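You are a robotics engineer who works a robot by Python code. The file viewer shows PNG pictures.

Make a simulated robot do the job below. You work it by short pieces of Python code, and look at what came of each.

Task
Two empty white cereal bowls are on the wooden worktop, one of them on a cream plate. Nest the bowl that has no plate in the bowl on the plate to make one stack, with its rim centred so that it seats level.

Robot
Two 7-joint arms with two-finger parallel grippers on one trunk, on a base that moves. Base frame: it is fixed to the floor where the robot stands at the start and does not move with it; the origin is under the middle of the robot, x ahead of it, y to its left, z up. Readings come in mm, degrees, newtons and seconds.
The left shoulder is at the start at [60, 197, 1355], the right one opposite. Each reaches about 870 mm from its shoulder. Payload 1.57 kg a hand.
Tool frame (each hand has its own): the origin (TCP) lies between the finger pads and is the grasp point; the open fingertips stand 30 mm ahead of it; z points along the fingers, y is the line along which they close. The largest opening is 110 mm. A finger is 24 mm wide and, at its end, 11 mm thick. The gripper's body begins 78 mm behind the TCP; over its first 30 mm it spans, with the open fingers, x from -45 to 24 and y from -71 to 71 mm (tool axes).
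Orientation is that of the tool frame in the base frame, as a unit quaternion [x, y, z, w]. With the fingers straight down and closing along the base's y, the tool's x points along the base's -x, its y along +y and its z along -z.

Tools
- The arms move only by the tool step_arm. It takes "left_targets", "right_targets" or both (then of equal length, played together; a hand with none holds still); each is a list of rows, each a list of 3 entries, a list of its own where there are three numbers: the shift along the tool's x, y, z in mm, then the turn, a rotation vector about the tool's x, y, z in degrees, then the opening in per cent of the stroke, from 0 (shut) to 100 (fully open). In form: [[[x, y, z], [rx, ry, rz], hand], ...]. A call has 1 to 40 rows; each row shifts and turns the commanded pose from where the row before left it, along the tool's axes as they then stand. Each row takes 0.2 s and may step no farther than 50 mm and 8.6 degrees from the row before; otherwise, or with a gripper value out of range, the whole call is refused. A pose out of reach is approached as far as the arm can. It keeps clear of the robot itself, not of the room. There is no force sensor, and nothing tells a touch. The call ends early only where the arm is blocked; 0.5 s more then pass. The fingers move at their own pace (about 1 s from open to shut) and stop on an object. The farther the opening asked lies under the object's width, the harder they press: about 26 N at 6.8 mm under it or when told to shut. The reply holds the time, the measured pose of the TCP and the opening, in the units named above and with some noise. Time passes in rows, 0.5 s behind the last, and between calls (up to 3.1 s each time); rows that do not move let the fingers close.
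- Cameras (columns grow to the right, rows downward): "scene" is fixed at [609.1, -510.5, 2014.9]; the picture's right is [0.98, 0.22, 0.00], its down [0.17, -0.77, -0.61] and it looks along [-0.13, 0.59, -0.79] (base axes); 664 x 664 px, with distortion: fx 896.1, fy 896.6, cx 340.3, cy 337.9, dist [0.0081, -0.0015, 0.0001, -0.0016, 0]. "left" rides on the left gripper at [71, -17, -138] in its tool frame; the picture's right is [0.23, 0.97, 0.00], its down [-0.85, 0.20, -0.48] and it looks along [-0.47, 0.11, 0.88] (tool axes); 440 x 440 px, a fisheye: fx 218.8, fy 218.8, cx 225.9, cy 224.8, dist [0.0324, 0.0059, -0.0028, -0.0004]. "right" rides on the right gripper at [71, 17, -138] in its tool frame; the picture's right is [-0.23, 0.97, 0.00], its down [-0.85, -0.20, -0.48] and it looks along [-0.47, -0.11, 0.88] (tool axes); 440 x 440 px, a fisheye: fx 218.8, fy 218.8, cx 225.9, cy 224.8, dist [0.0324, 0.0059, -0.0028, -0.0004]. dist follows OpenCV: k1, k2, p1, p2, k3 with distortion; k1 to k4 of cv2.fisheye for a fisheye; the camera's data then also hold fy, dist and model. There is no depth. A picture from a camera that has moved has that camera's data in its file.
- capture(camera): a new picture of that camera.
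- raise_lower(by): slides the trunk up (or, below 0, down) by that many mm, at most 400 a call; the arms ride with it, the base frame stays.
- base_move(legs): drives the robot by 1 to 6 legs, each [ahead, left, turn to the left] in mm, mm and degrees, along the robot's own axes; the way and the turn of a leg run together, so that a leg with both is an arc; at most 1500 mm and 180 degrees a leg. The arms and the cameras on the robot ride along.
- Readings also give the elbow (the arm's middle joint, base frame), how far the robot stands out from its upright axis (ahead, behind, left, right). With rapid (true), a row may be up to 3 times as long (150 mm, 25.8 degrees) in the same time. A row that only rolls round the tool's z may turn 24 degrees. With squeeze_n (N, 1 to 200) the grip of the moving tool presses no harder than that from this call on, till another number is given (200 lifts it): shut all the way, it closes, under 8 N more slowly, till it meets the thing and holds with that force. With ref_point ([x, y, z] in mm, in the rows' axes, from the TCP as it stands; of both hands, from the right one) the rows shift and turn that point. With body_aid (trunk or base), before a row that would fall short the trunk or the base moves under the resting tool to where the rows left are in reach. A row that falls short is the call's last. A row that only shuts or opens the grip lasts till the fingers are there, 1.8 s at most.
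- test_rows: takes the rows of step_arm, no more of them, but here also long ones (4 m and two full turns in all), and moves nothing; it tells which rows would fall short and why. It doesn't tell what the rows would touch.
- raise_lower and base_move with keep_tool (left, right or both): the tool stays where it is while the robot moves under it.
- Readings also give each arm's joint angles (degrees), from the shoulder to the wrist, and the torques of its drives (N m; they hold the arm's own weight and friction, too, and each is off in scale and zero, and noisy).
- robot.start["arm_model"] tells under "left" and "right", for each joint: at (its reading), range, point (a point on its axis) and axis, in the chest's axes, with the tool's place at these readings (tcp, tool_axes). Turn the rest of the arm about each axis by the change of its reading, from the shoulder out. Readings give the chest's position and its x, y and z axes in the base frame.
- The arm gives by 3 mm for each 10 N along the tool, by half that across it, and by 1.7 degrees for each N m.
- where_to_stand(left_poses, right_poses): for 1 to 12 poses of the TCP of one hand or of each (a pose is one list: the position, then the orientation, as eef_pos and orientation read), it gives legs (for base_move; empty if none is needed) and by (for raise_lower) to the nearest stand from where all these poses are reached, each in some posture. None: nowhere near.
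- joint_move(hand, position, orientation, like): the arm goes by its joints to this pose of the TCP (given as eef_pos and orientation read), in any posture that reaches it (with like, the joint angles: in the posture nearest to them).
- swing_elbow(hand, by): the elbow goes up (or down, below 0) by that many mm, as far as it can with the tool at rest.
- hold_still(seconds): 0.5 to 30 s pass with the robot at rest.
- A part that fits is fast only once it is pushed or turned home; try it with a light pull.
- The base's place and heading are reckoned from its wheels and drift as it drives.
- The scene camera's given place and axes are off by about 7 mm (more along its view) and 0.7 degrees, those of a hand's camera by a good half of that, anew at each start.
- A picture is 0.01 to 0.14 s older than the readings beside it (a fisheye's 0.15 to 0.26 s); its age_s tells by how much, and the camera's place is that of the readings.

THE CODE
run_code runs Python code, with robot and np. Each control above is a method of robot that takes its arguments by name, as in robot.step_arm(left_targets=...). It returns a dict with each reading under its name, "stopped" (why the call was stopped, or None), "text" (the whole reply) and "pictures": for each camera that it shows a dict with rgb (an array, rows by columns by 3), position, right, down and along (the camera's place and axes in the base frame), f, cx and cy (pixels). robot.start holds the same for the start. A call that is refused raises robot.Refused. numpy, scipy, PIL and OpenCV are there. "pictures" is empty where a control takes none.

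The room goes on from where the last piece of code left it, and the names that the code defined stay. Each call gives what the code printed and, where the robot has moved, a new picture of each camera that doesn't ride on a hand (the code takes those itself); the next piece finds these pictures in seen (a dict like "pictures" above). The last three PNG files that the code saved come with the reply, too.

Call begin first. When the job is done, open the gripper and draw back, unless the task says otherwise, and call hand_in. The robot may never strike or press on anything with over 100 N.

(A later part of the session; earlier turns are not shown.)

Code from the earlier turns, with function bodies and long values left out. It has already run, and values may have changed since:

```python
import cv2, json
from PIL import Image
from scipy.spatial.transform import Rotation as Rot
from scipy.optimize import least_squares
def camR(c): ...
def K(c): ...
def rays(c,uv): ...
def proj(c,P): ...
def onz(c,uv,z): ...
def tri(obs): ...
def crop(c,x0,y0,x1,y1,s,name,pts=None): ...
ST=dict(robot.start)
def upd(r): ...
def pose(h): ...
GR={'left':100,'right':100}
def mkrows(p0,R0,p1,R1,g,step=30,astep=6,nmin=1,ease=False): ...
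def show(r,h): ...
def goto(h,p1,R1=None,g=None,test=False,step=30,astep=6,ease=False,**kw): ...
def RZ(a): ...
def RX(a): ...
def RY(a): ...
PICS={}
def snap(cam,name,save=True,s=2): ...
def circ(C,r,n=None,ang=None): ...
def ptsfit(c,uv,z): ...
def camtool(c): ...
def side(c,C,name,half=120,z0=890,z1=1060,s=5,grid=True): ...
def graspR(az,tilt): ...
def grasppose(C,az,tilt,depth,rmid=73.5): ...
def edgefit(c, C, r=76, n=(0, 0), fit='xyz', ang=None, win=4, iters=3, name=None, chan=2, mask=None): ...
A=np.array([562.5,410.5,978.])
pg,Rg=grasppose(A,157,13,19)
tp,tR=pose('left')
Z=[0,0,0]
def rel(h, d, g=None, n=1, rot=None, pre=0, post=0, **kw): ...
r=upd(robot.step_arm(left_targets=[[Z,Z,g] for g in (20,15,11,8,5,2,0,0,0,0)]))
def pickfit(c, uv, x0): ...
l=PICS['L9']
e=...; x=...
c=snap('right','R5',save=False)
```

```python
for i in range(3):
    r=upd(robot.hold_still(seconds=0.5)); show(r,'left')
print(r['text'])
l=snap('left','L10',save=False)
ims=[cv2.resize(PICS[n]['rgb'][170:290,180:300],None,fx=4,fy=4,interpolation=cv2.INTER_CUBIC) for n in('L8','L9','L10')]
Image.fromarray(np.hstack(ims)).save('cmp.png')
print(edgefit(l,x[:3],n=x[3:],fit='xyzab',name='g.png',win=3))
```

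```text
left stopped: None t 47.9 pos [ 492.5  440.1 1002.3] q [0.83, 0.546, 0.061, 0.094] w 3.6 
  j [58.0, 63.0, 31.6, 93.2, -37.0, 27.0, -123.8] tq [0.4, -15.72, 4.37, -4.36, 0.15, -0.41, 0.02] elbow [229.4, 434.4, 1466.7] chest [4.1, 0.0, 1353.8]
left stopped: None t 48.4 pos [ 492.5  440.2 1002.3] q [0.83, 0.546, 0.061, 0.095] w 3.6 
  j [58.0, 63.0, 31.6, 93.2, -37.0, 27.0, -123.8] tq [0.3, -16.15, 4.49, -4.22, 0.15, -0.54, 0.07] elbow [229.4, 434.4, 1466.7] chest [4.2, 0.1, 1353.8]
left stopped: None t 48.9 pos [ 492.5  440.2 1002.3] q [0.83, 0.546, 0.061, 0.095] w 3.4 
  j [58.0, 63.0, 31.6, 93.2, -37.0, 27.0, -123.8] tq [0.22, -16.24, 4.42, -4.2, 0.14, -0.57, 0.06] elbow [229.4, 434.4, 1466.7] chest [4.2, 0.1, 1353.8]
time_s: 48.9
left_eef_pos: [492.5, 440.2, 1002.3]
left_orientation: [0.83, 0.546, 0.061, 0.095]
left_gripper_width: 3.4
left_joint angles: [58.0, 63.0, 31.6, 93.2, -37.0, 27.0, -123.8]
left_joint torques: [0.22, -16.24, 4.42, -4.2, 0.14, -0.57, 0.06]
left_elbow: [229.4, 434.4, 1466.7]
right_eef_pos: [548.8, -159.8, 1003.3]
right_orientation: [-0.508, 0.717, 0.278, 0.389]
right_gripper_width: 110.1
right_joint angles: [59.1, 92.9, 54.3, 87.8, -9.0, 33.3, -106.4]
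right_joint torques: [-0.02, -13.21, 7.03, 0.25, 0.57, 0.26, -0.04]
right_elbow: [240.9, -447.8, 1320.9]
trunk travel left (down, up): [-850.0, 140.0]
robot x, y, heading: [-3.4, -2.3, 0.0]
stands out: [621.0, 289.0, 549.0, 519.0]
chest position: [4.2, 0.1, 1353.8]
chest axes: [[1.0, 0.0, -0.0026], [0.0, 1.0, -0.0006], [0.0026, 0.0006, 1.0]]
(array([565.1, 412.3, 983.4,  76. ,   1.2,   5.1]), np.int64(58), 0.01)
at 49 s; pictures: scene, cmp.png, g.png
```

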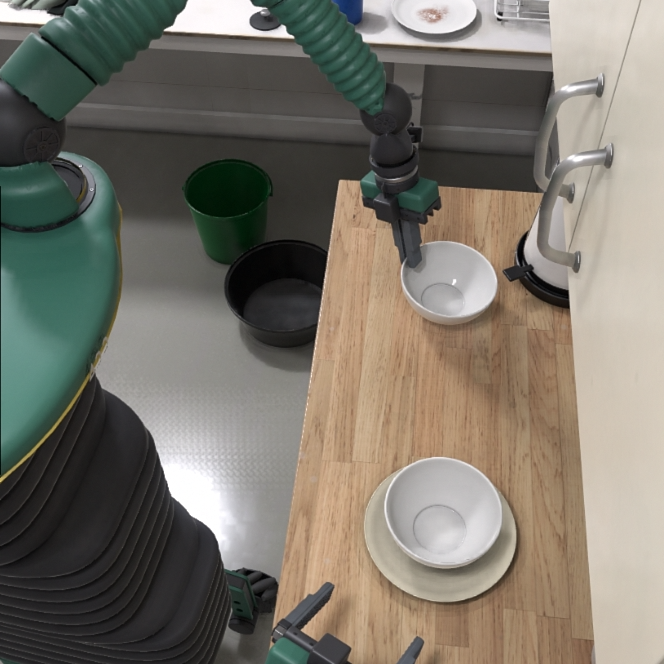

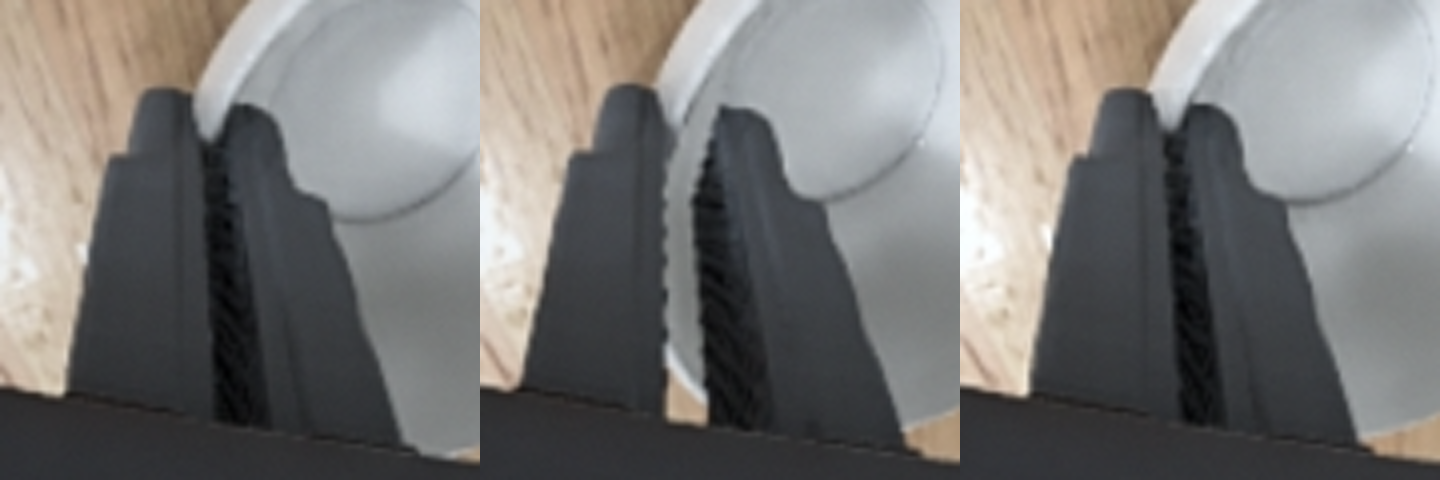

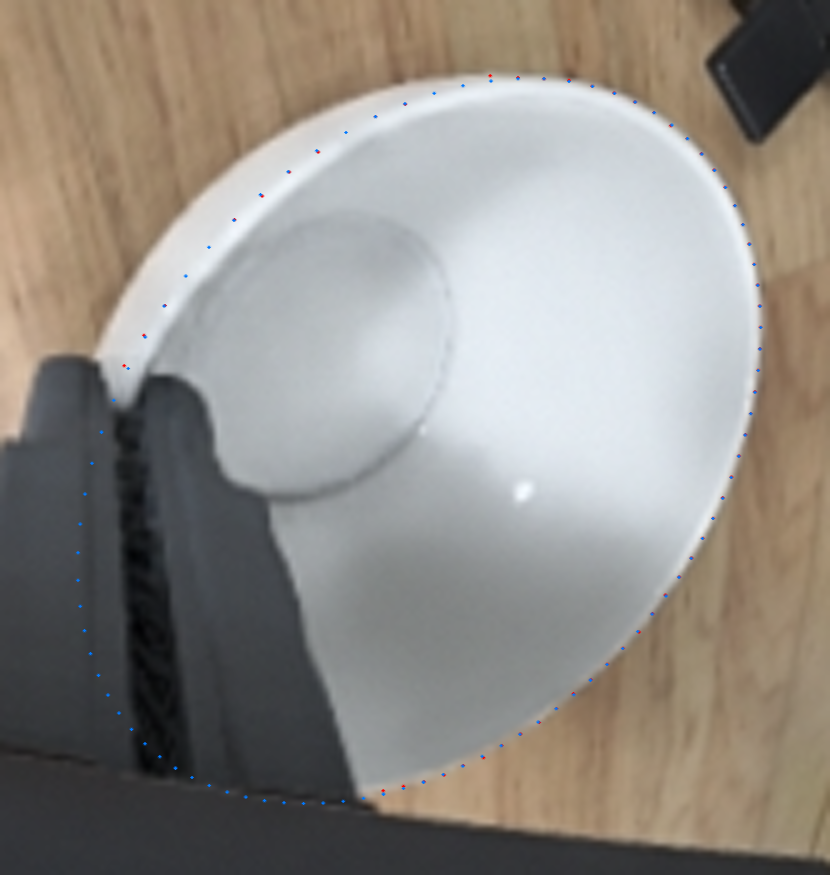

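```python
rel('left',[0,0,-8],n=4)
r=upd(robot.step_arm(left_targets=[[Z,Z,25]])); GR['left']=25; show(r,'left')
for i in range(2): r=upd(robot.hold_still(seconds=1)); print(r['left_gripper_width'])
l=snap('left','L11',save=False)
xa=edgefit(l,[565,411,982.4],fit='xyzab',name='g.png',win=5); print(xa)
print(edgefit(l,xa[0][:3]))
c=snap('scene','S3',save=False); print(edgefit(c,[571,427,962],fit='xyzab'))
```

```text
left stopped: None t 49.9 pos [492.2 442.8 996.2] q [0.829, 0.546, 0.066, 0.101] w 3.4 
  j [58.6, 64.2, 31.7, 92.9, -37.2, 25.9, -124.6] tq [-0.19, -13.51, 3.74, -3.14, -0.04, -0.38, 0.06] elbow [228.0, 435.0, 1464.2] chest [1.2, -0.6, 1354.0]
left stopped: None t 50.8 pos [492.7 442.5 993.7] q [0.83, 0.546, 0.063, 0.096] w 27.5 
  j [57.8, 64.1, 31.1, 92.7, -37.4, 26.1, -124.0] tq [-0.19, -15.6, 3.58, -3.88, 0.08, -0.2, 0.07] elbow [231.7, 436.1, 1460.6] chest [2.4, 0.0, 1354.2]
27.5
27.5
(array([562.7, 414.5, 982. ,  76. ,  -0.8,   0.3]), np.int64(70), 0.03)
(array([562.4, 414.5, 982.1,  76. ,   0. ,   0. ]), np.int64(71), 0.21)
(array([567.5, 432.7, 961. ,  76. ,   0.1,  -0.4]), np.int64(75), 0.02)
at 53 s; pictures: scene, g.png
```

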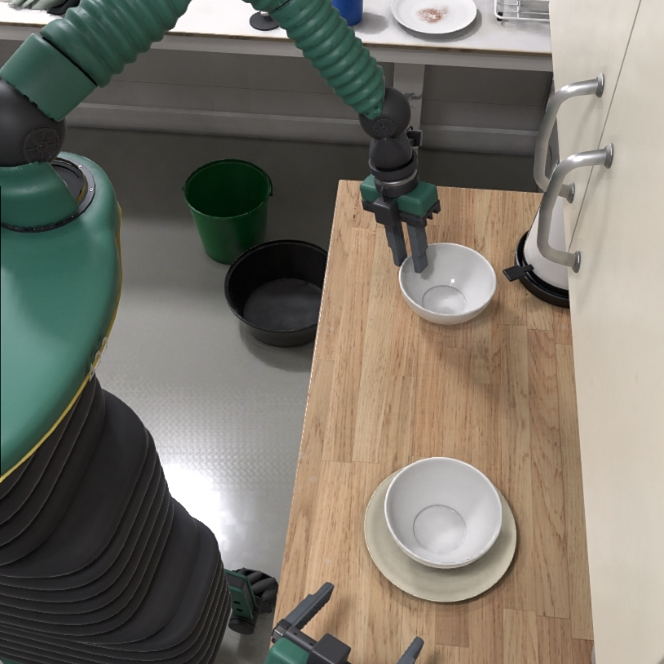

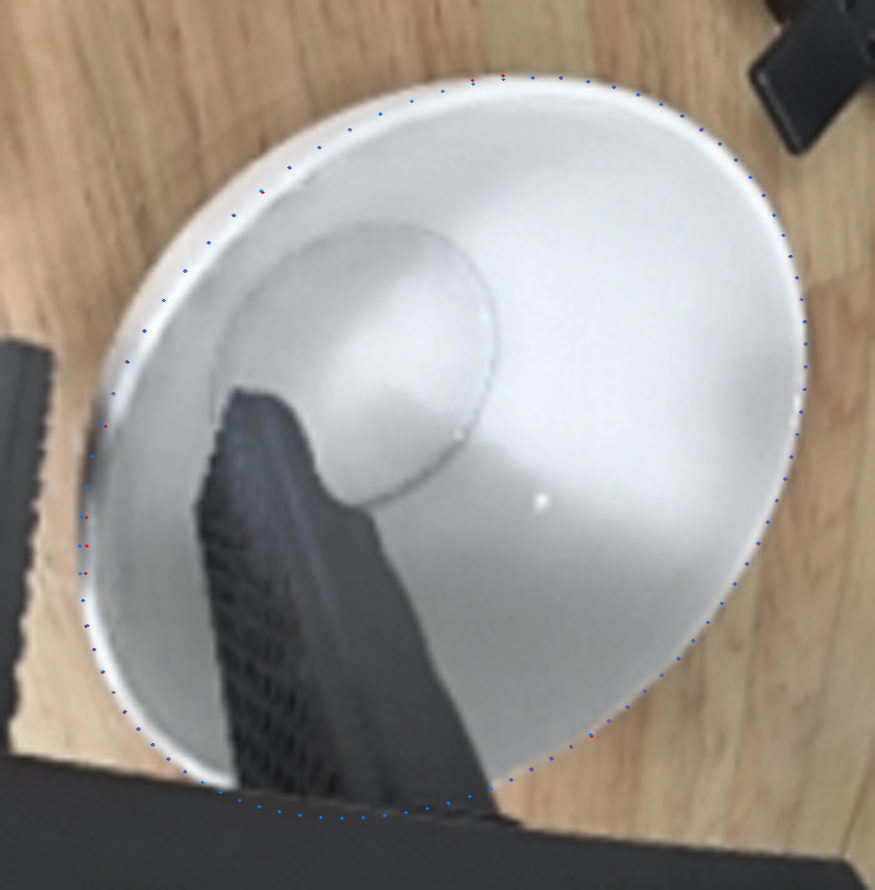

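```python
A=np.array([560,416.4,978.])
pg,Rg=grasppose(A,157,18,20,rmid=74.3); print(pg)
goto('left',pg,Rg,step=5,astep=2)
upd(robot.hold_still(seconds=0.7))
tp,tR=pose('left'); e=tR.inv().apply(pg-tp); print('err in tool',e)
if np.linalg.norm(e)>1.5:
    goto('left',pg,Rg); upd(robot.hold_still(seconds=0.7)); tp,tR=pose('left'); print('err in tool',tR.inv().apply(pg-tp))
l=snap('left','L12',save=False); print(edgefit(l,[562.6,414.5,982.1],fit='xyzab'))
r=upd(robot.step_arm(left_targets=[[Z,Z,0]])); GR['left']=0; show(r,'left')
for i in range(8): r=upd(robot.hold_still(seconds=0.5)); print(r['time_s'],r['left_gripper_width'],end='; ')
show(r,'left')
l=snap('left','L13',save=False); print(edgefit(l,[562.6,414.5,982.1],fit='xyzab',name='f.png'))
rel('left',[0,0,14],n=5)
for i in range(8): r=upd(robot.hold_still(seconds=0.5)); print(r['time_s'],r['left_gripper_width'],end='; ')
show(r,'left')
l=snap('left','L14')
print(edgefit(l,[562.6,414.5,992],n=(1,3),fit='xyzab',name='g.png',win=5))
```

```text
[488.8 446.6 987.5]
left stopped: None t 53.9 pos [487.9 444.2 986.8] q [0.823, 0.546, 0.087, 0.13] w 27.5 
  j [62.6, 65.6, 33.1, 95.4, -37.8, 20.9, -126.9] tq [0.61, -14.63, 4.45, -3.09, 0.11, -0.43, 0.01] elbow [209.0, 451.5, 1456.9] chest [2.7, 0.1, 1354.2]
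err in tool [ 2.7  0.  -0.7]
left stopped: None t 55.1 pos [489.2 445.1 987.1] q [0.823, 0.545, 0.086, 0.131] w 27.5 
  j [62.7, 65.9, 33.4, 94.7, -37.7, 21.4, -127.2] tq [0.62, -14.67, 4.46, -3.45, 0.15, -0.26, 0.01] elbow [213.4, 451.3, 1455.7] chest [2.6, 0.0, 1354.2]
err in tool [ 1.2 -0.7 -0.8]
(array([562.8, 415. , 982.3,  76. ,  -0.6,   0.2]), np.int64(68), 0.03)
left stopped: None t 56.6 pos [489.4 445.  986.6] q [0.824, 0.545, 0.087, 0.13] w 3.4 
  j [62.6, 66.0, 33.3, 94.7, -37.8, 21.4, -127.2] tq [0.49, -15.37, 3.44, -3.04, 0.05, -0.22, 0.12] elbow [211.7, 450.3, 1454.1] chest [2.7, -0.3, 1354.2]
57.1 3.4; 57.6 3.4; 58.1 3.4; 58.6 3.4; 59.2 3.4; 59.7 3.4; 60.2 3.4; 60.7 3.4; left stopped: None t 60.7 pos [489.3 445.  986.6] q [0.824, 0.545, 0.087, 0.13] w 3.4 
  j [62.6, 66.0, 33.3, 94.7, -37.8, 21.4, -127.2] tq [0.87, -15.07, 3.63, -3.29, 0.07, -0.18, 0.09] elbow [211.7, 450.3, 1454.1] chest [2.7, -0.3, 1354.2]
(array([562. , 416.5, 983.1,  76. ,  -0.9,   0.1]), np.int64(58), 0.03)
left stopped: None t 62.2 pos [ 491.1  448.4 1002.3] q [0.824, 0.545, 0.084, 0.129] w 3.4 
  j [63.5, 64.2, 34.5, 95.2, -37.1, 23.3, -127.3] tq [0.14, -15.96, 5.21, -4.18, 0.29, -0.66, 0.05] elbow [206.4, 449.0, 1464.0] chest [3.2, 0.1, 1354.3]
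62.7 3.4; 63.2 3.4; 63.7 3.4; 64.2 3.4; 64.8 3.4; 65.3 3.4; 65.8 3.4; 66.3 3.4; left stopped: None t 66.3 pos [ 491.   448.3 1002.1] q [0.823, 0.546, 0.083, 0.13] w 3.4 
  j [63.6, 64.3, 34.7, 95.1, -37.0, 23.3, -127.5] tq [0.34, -16.33, 5.29, -4.04, 0.24, -0.73, 0.05] elbow [209.6, 452.1, 1462.5] chest [3.1, 0.2, 1354.3]
(array([570.7, 416. , 990.5,  76. ,  -3. ,   2.4]), np.int64(48), 0.19)
at 66 s; pictures: scene, f.png, L14.png, g.png
```

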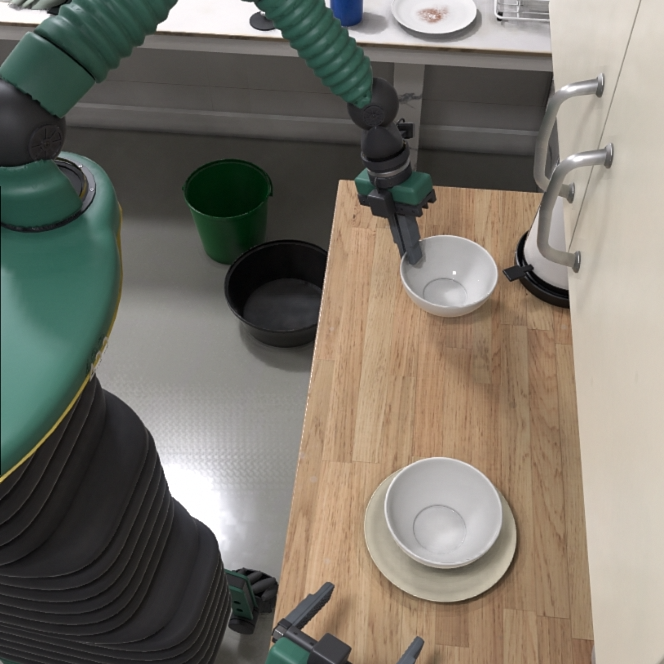

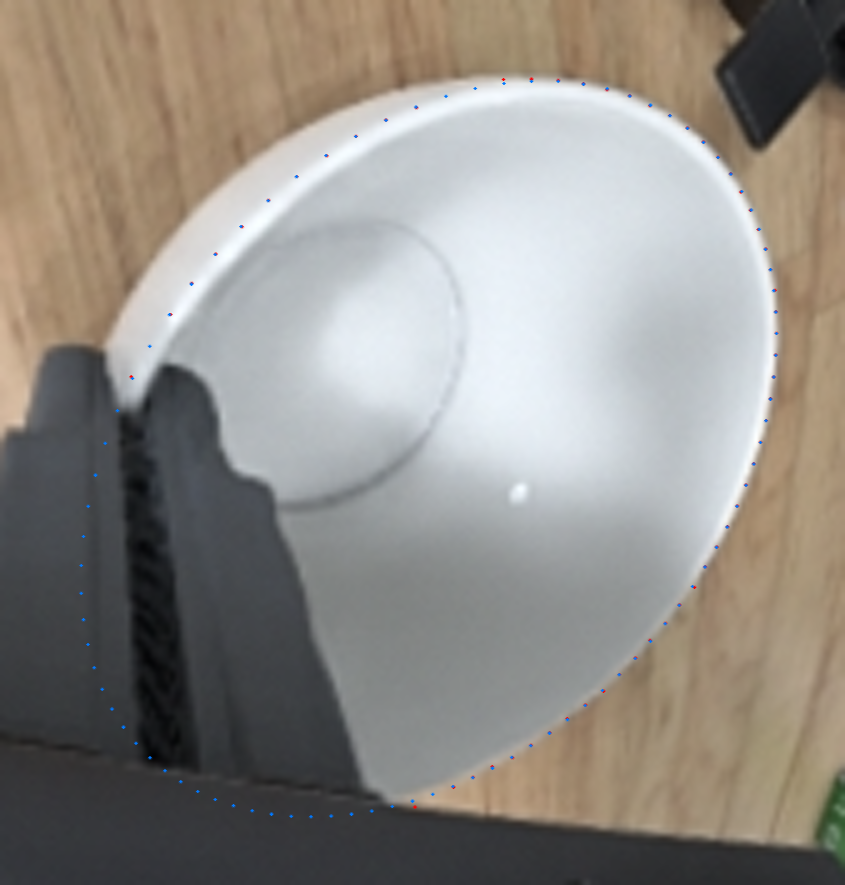

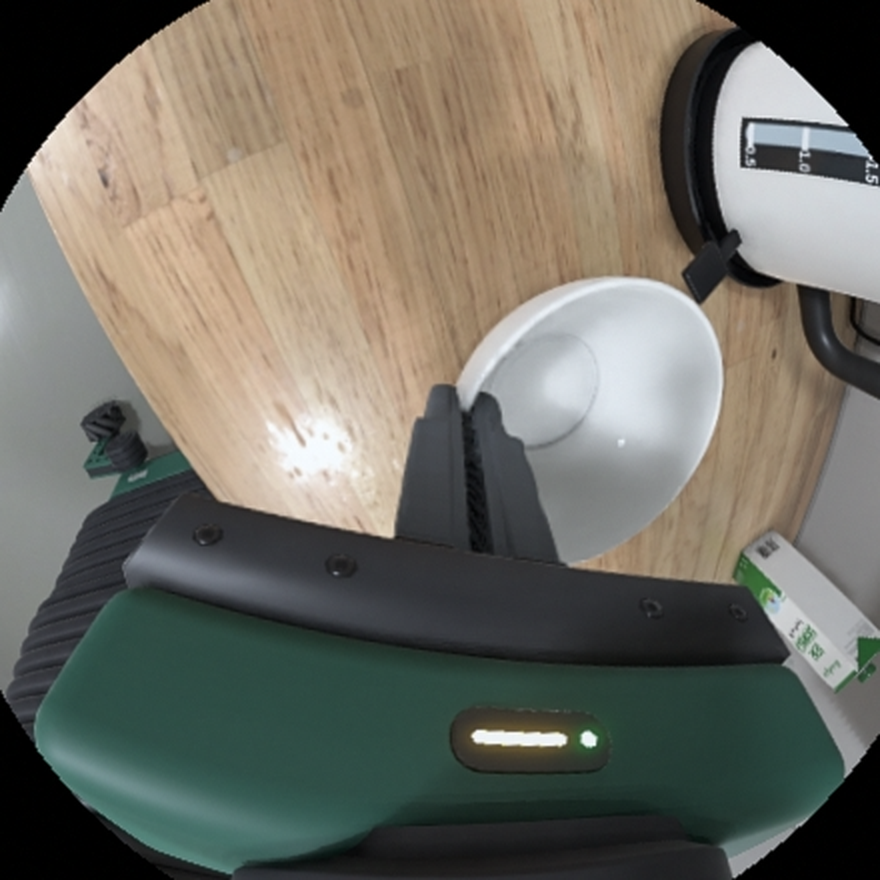

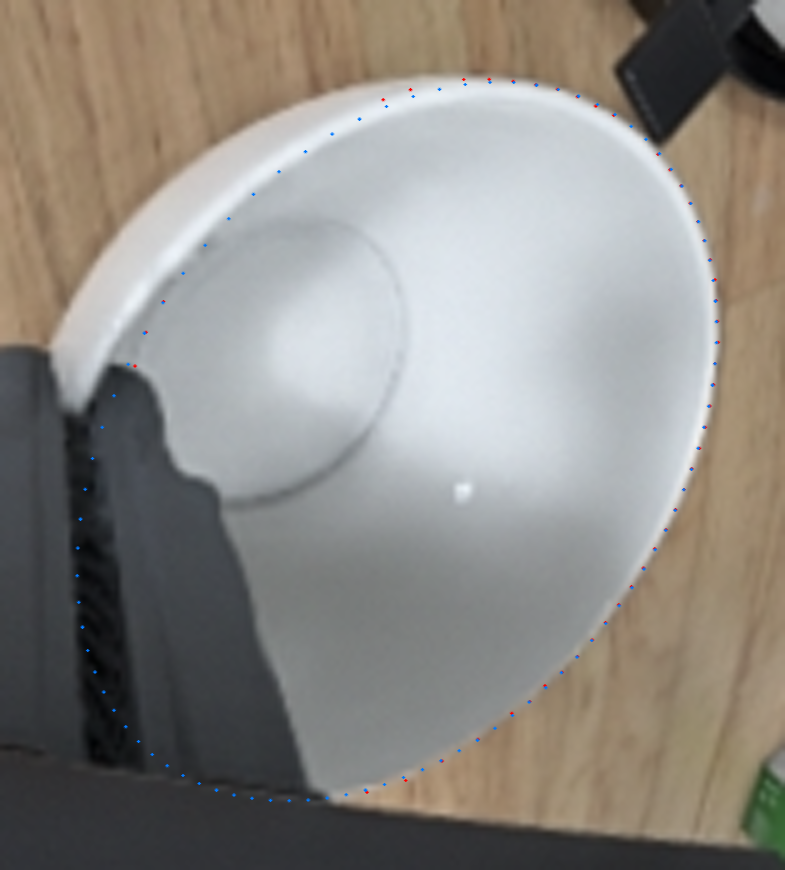

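```python
l=PICS['L13']; x13=edgefit(l,[562,416.5,983.1],n=(-.9,.1),fit='xyzab')[0]
Ct=l['tR'].inv().apply(x13[:3]-l['tp']); Nt=l['tR'].inv().apply(Rot.from_rotvec([*x13[4:],0],degrees=True).apply([0,0,1]))
def held(l,name=None):
    C=l['tp']+l['tR'].apply(Ct); N=l['tR'].apply(Nt); n=np.degrees([-N[1],N[0]])
    x=edgefit(l,C,n=n,fit='xyzab',name=name,win=2.5)
    print('held pred',C,n,'fit',x); return x[0]
print(Ct)
held(PICS['L14'])
tp,tR=pose('left')
goto('left',[487,440,1090],tR,step=15,ease=True)
l=snap('left','L15',save=False); held(l)
assert ST['left_gripper_width']<4.5 and ST['left_gripper_width']>2.5
tp,tR=pose('left')
B=np.array([615.8,26.4,982.5])
off=np.array([559.7,418,978.])-PICS['L13']['tp']; print('off',off)
pB=B-off; print(pB)
goto('left',[pB[0],pB[1],1090],tR,step=20,ease=True)
upd(robot.hold_still(seconds=0.7)); show(ST,'left')
l=snap('left','L16'); held(l)
c=snap('right','R6',save=False); side(c,[619,25],'side.png')
```

```text
[ 2.3 73.2 27.6]
held pred [563.9 419.9 998.2] [-1.2  0.5] fit (array([561.5, 419.2, 995.9,  76. ,  -1.1,   1. ]), np.int64(51), 0.09)
left stopped: None t 68.4 pos [ 484.2  438.8 1091.4] q [0.823, 0.546, 0.083, 0.13] w 3.4 
  j [69.1, 52.3, 42.2, 101.8, -32.6, 30.3, -127.5] tq [0.51, -14.52, 5.55, -5.15, 0.35, -0.64, 0.0] elbow [177.0, 433.9, 1524.2] chest [3.0, -0.0, 1354.3]
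held pred [ 557.1  410.4 1087.5] [-1.2  0.5] fit (array([ 577. ,  402.6, 1064.6,   76. ,   -7.1,   -1.5]), np.int64(38), 0.26)
off [ 70.4 -27.   -8.6]
[545.4  53.4 991.1]
left stopped: None t 75.4 pos [ 546.5   54.6 1088.7] q [0.823, 0.546, 0.084, 0.129] w 3.5 
  j [-1.3, 43.2, 17.5, 105.7, -30.7, 16.8, -72.3] tq [0.59, -16.23, 2.23, -5.63, -0.07, -0.93, -0.01] elbow [294.6, 181.3, 1559.9] chest [3.8, -2.7, 1353.3]
left stopped: None t 76.1 pos [ 546.5   54.5 1088.7] q [0.823, 0.546, 0.084, 0.129] w 3.5 
  j [-1.3, 43.2, 17.5, 105.7, -30.7, 16.8, -72.3] tq [0.45, -15.67, 1.94, -5.81, -0.07, -0.92, 0.03] elbow [294.6, 181.3, 1559.9] chest [3.8, -2.7, 1353.3]
held pred [ 619.4   26.2 1084.7] [-1.1  0.5] fit (array([ 607.4,   28.1, 1091.5,   76. ,    0.7,    3.3]), np.int64(48), 0.25)
at 76 s; pictures: scene, L16.png, side.png
```

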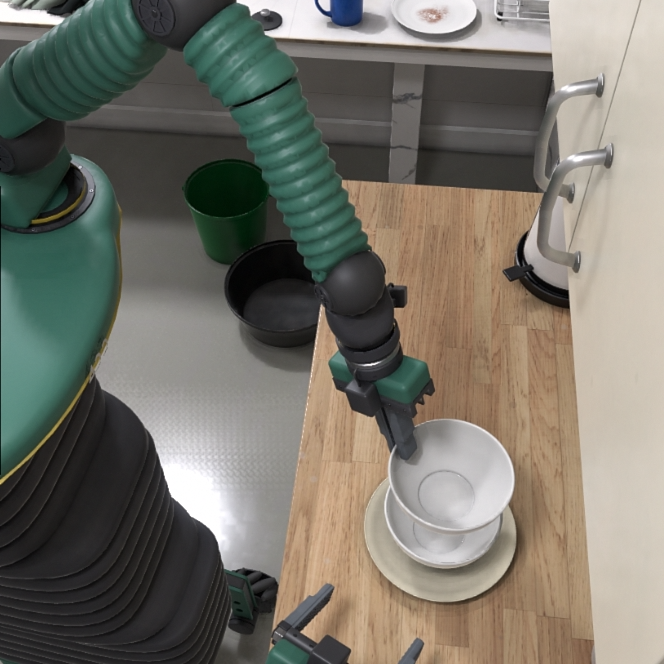

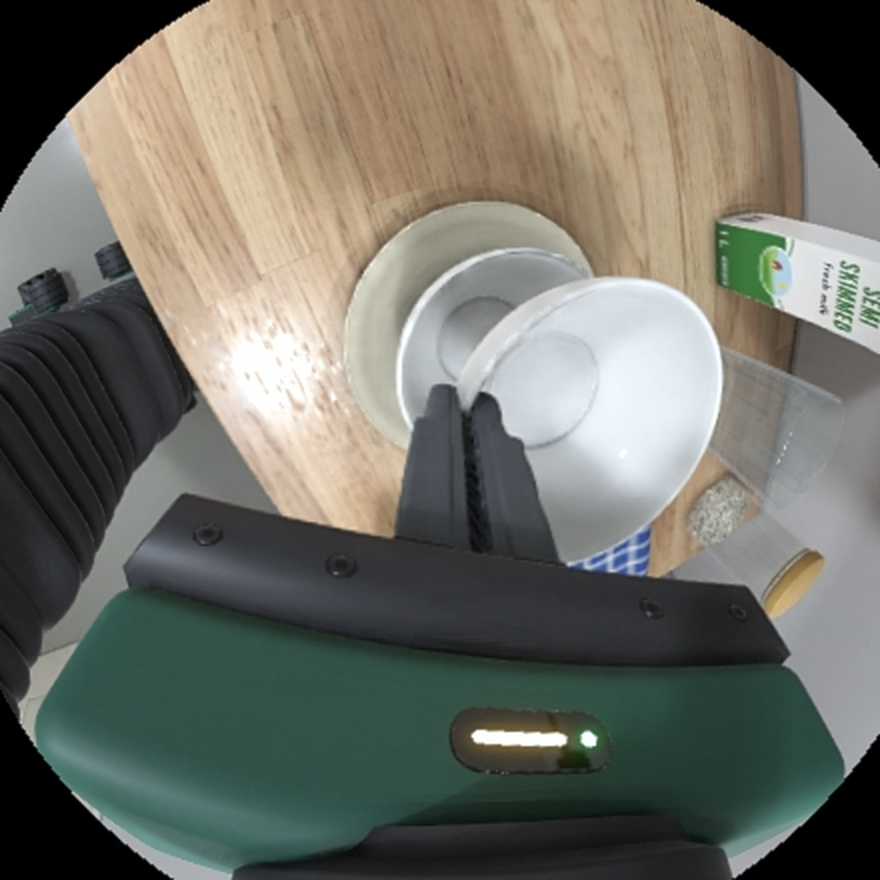

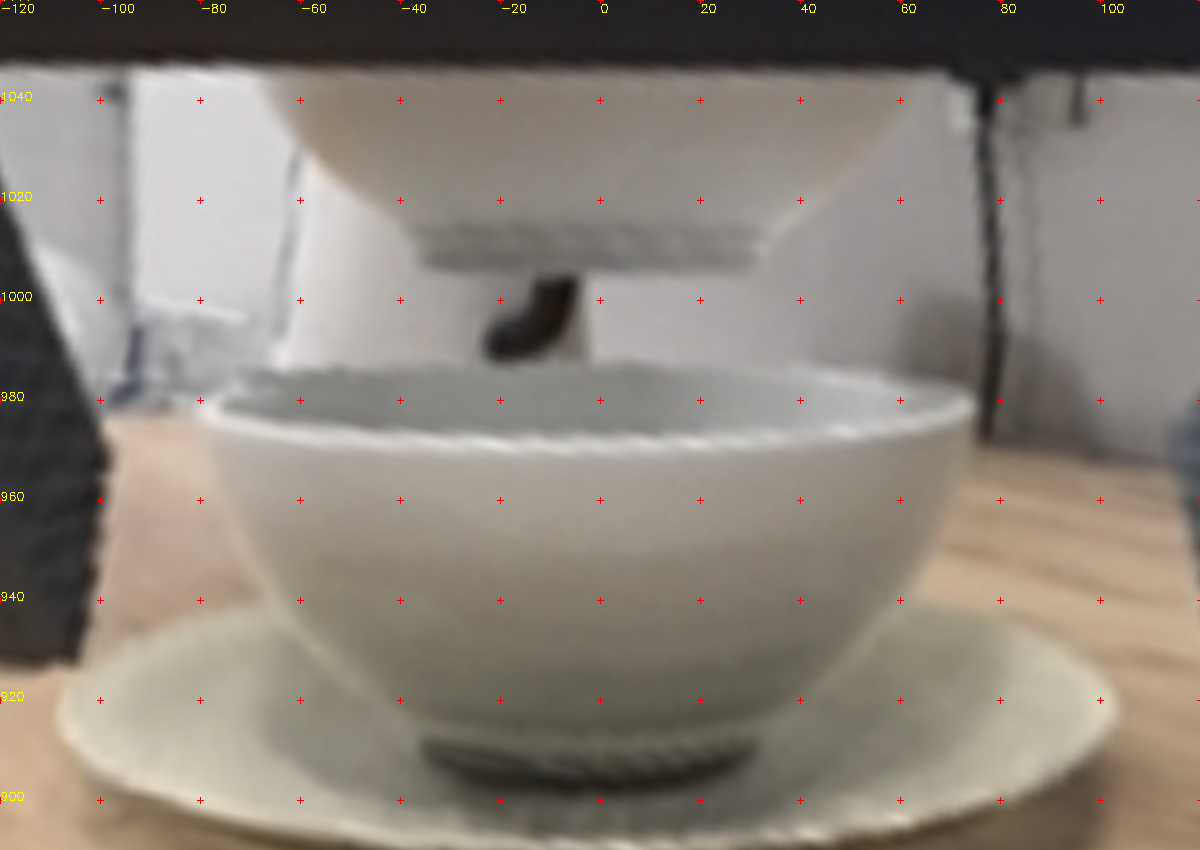

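```python
c=snap('scene','S4',save=False)
sB=edgefit(PICS['S0'],[621.5,35.1,966.1],fit='xyzab')[0]; print('B scene',sB)
print('A scene',edgefit(c,[621.5,35.1,1063],fit='xyzab',win=4,name='s0.png'))
rel('left',[0,0,-55],n=8)
upd(robot.hold_still(seconds=0.7)); show(ST,'left')
c=snap('scene','S5',save=False)
print('A scene',edgefit(c,[621.5,35.1,1008],fit='xyzab',win=3,name='s.png'))
l=snap('left','L17',save=False); crop(l,180,100,380,300,5,'l.png')
c=snap('right','R7',save=False); side(c,[619,25],'side.png')
```

```text
B scene [621.6  35.  966.4  76.    0.    0.8]
A scene (array([ 622.2,   35.1, 1062.3,   76. ,   -0.1,    0.8]), np.int64(76), 0.02)
left stopped: None t 78.1 pos [ 547.2   53.3 1032.9] q [0.824, 0.546, 0.084, 0.128] w 3.5 
  j [-6.0, 50.6, 11.5, 103.7, -32.7, 10.1, -69.4] tq [0.17, -16.95, 1.44, -4.91, -0.05, -0.88, 0.05] elbow [320.0, 163.4, 1525.7] chest [4.0, -2.8, 1353.3]
left stopped: None t 78.8 pos [ 547.1   53.3 1033.2] q [0.823, 0.546, 0.085, 0.129] w 3.5 
  j [-6.0, 50.6, 11.5, 103.7, -32.7, 10.1, -69.4] tq [0.11, -16.76, 1.36, -5.27, -0.05, -0.88, 0.04] elbow [320.0, 163.4, 1525.7] chest [3.9, -2.7, 1353.3]
A scene (array([ 621.9,   34.6, 1006.7,   76. ,   -0. ,    0.8]), np.int64(73), 0.18)
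at 79 s; pictures: scene, s.png, l.png, side.png
```

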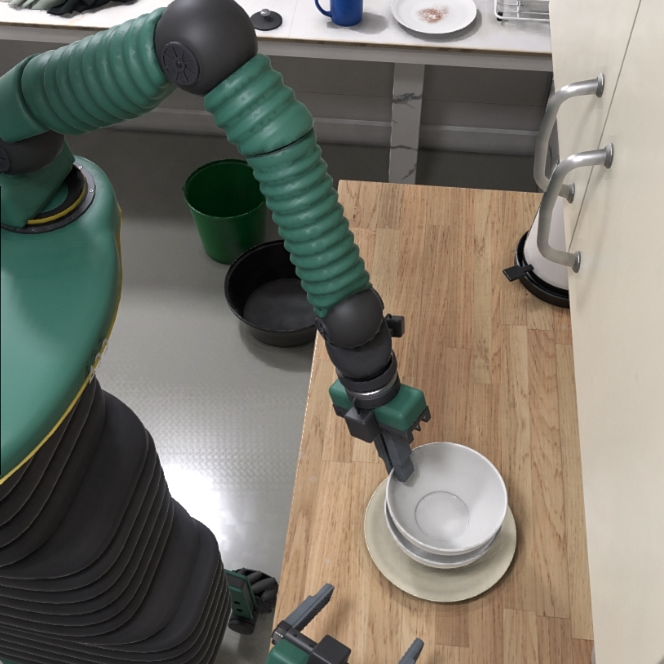

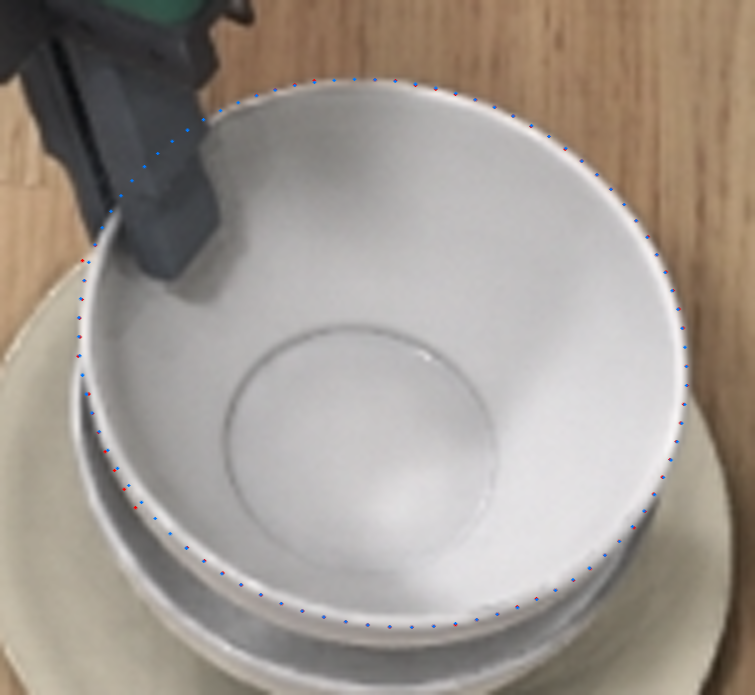

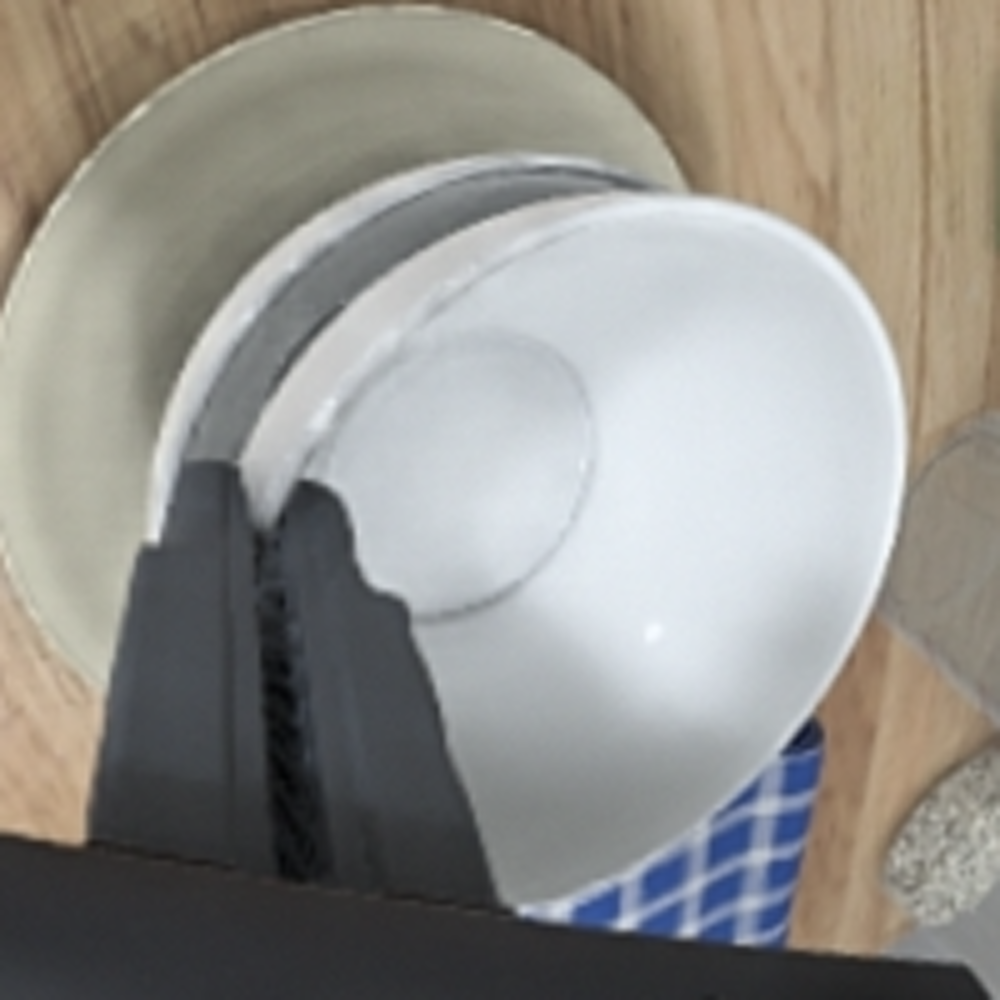

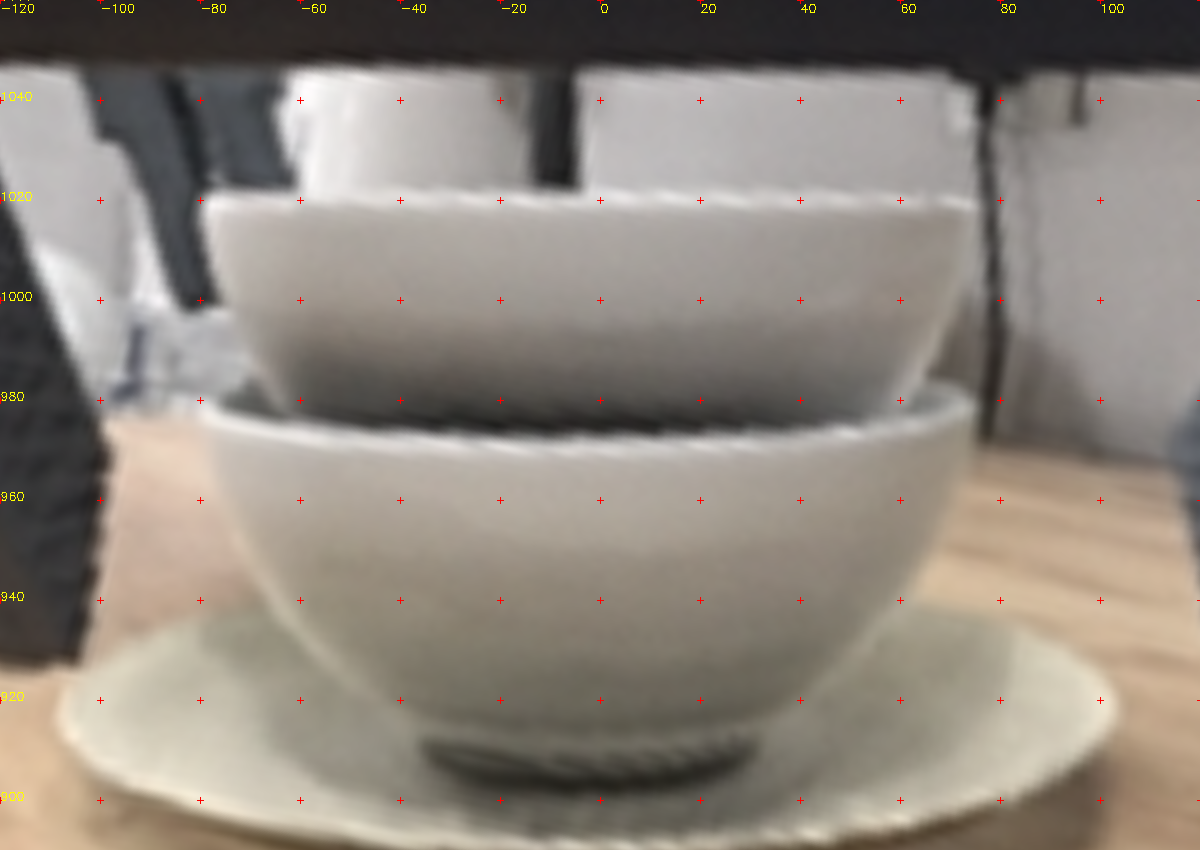

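```python
rel('left',[0,0,-16],n=8)
upd(robot.hold_still(seconds=0.7)); show(ST,'left')
c=snap('scene','S6',save=False)
print('A scene',edgefit(c,[621.8,34.8,990.5],n=(0,.8),fit='xyzab',win=2,name='s.png'))
l=snap('left','L18',save=False); crop(l,180,100,380,300,5,'l.png')
c=snap('right','R8',save=False); side(c,[619,25],'side.png')
```

```text
left stopped: None t 80.7 pos [ 545.8   54.1 1018.3] q [0.823, 0.546, 0.088, 0.13] w 3.5 
  j [-7.8, 52.6, 9.3, 103.2, -33.1, 7.8, -68.4] tq [0.89, -14.92, 1.55, -4.57, -0.02, -0.6, 0.02] elbow [326.3, 154.1, 1514.2] chest [3.3, -2.8, 1353.4]
left stopped: None t 81.4 pos [ 545.7   54.3 1018.2] q [0.823, 0.546, 0.087, 0.13] w 3.5 
  j [-7.7, 52.6, 9.4, 103.2, -33.1, 7.8, -68.5] tq [0.44, -15.03, 1.07, -4.09, 0.04, -0.49, 0.08] elbow [327.2, 156.4, 1515.5] chest [2.8, -1.7, 1353.7]
A scene (array([621.9,  36.1, 991.3,  76. ,   0.1,   0.1]), np.int64(70), 0.17)
at 81 s; pictures: scene, s.png, l.png, side.png
```

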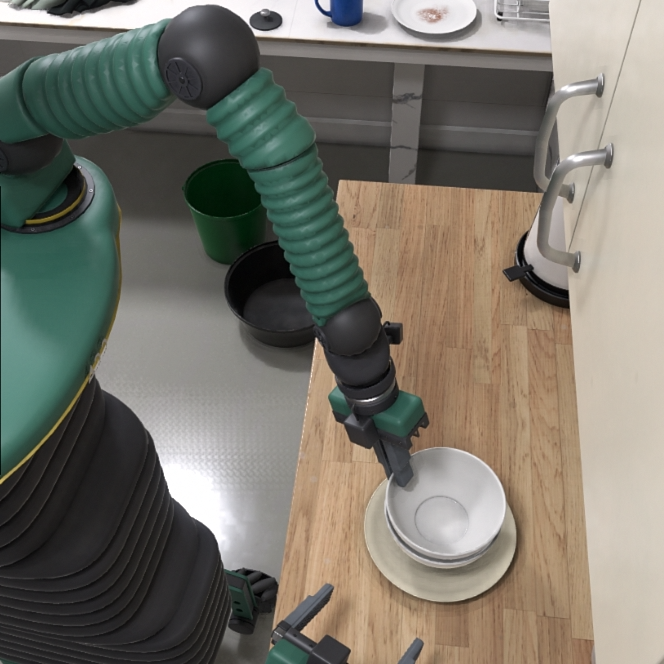

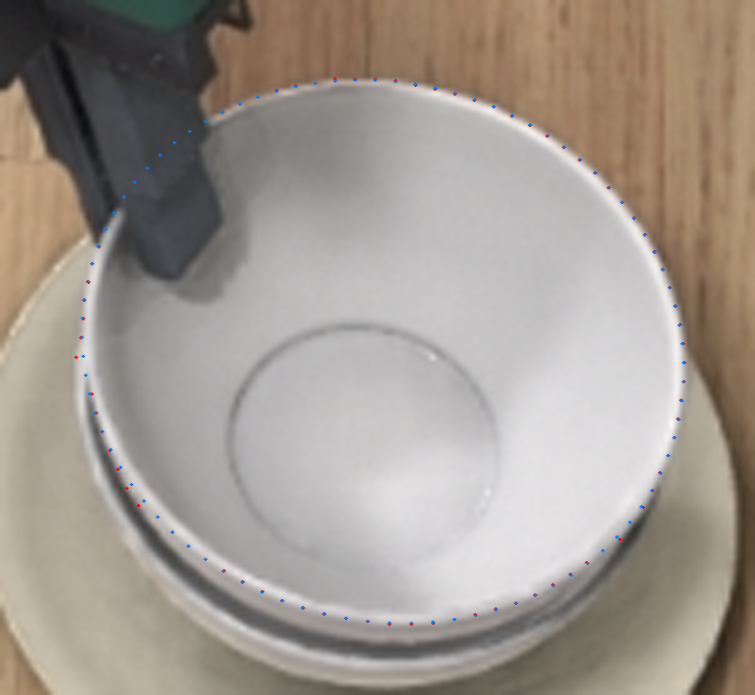

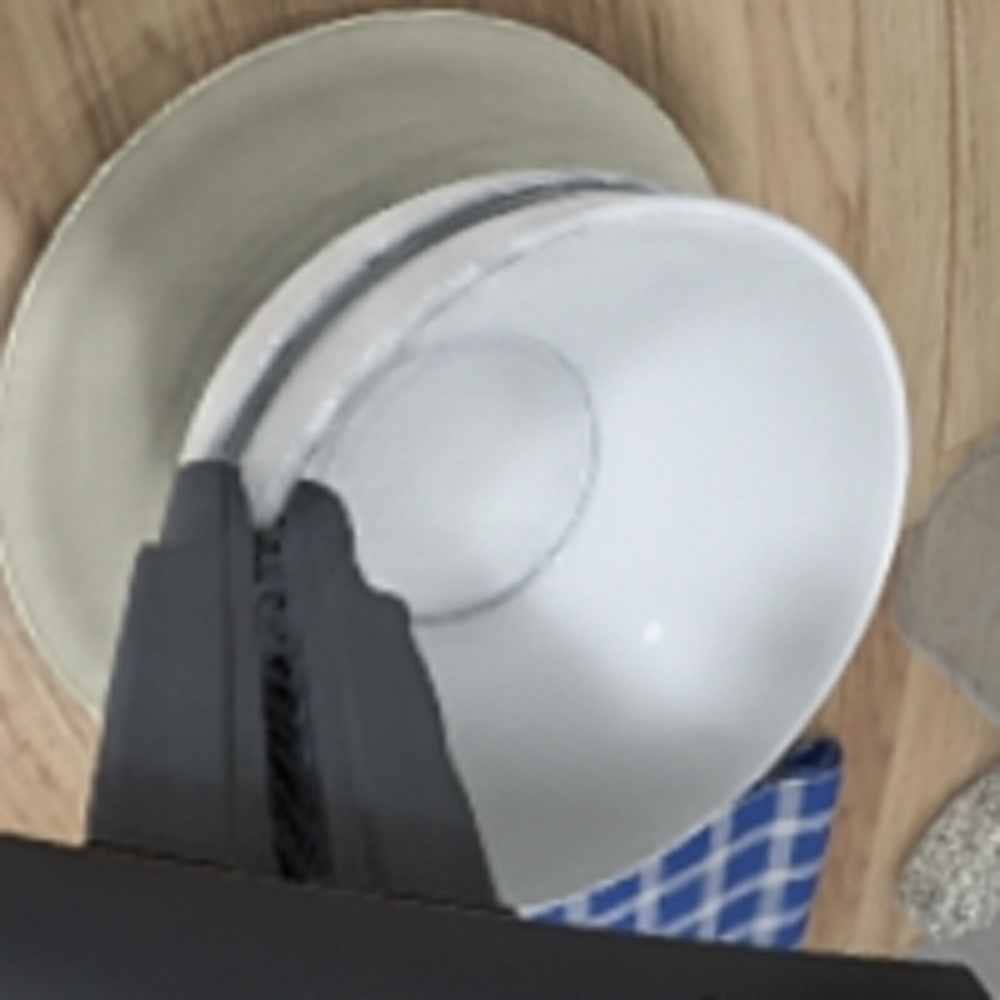

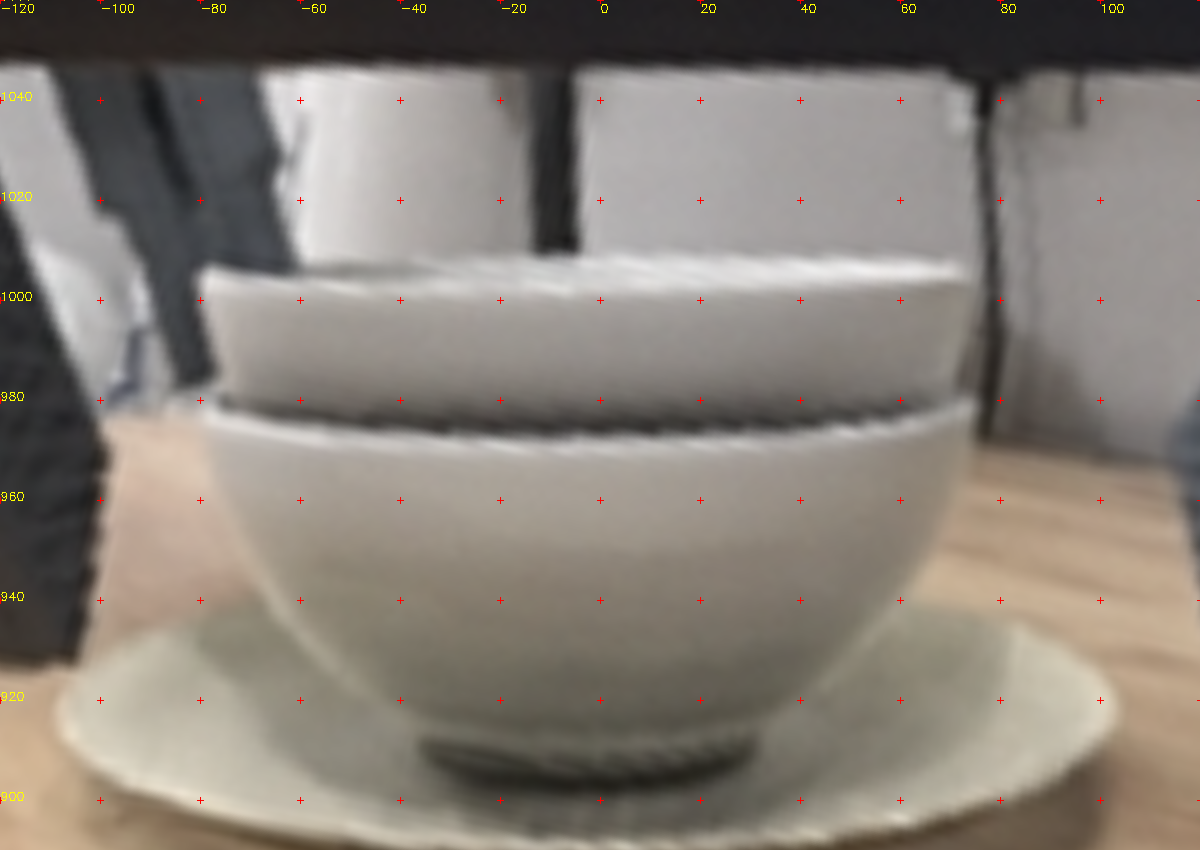

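```python
r=upd(robot.step_arm(left_targets=[[Z,Z,20]])); GR['left']=20; show(r,'left')
upd(robot.hold_still(seconds=1.0))
c=snap('right','R9',save=False); side(c,[619,25],'side0.png')
print(ST['left_gripper_width'])
assert ST['left_gripper_width']>18
tp,tR=pose('left')
rel('left',tR.apply([0,0,-45]),n=7)
rel('left',[-10,10,40],n=3,g=100)
upd(robot.hold_still(seconds=1.0)); show(ST,'left')
c=snap('scene','S7',save=False)
print('A scene',edgefit(c,[621.8,35.5,990.5],n=(0,.5),fit='xyzab',win=2,name='s.png'),'B',sB)
c=snap('right','R10',save=False); side(c,[619,25],'side.png')
```

```text
left stopped: None t 82.1 pos [ 547.2   54.3 1017.1] q [0.823, 0.546, 0.088, 0.13] w 21.4 
  j [-7.8, 52.8, 9.3, 102.9, -33.1, 7.9, -68.5] tq [0.68, -15.18, 1.1, -3.81, -0.03, -0.47, 0.02] elbow [325.1, 155.3, 1511.6] chest [3.1, -1.6, 1353.7]
21.4
left stopped: None t 84.9 pos [ 533.5   58.3 1059.4] q [0.823, 0.546, 0.088, 0.13] w 21.4 
  j [-4.9, 45.2, 12.5, 108.4, -32.6, 10.7, -69.3] tq [0.67, -13.64, 1.49, -4.52, -0.01, -0.31, 0.01] elbow [301.4, 167.3, 1552.0] chest [2.5, -1.5, 1353.7]
left stopped: None t 85.9 pos [ 522.9   68.3 1102.4] q [0.823, 0.546, 0.088, 0.127] w 110.0 
  j [0.2, 38.3, 17.6, 112.3, -31.3, 14.9, -71.7] tq [-0.04, -12.91, 1.3, -4.79, -0.08, -0.44, 0.06] elbow [279.6, 186.6, 1578.5] chest [3.9, -0.1, 1353.7]
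left stopped: None t 86.9 pos [ 523.    67.8 1102.1] q [0.824, 0.546, 0.086, 0.127] w 110.0 
  j [0.3, 38.4, 17.6, 112.3, -31.3, 15.0, -71.7] tq [0.26, -13.28, 1.44, -4.55, -0.03, -0.39, 0.05] elbow [280.6, 188.4, 1575.6] chest [4.0, -0.4, 1353.7]
A scene (array([621.8,  36.6, 990.1,  76. ,   0.3,  -0.1]), np.int64(81), 0.05) B [621.6  35.  966.4  76.    0.    0.8]
at 87 s; pictures: scene, side0.png, s.png, side.png
```

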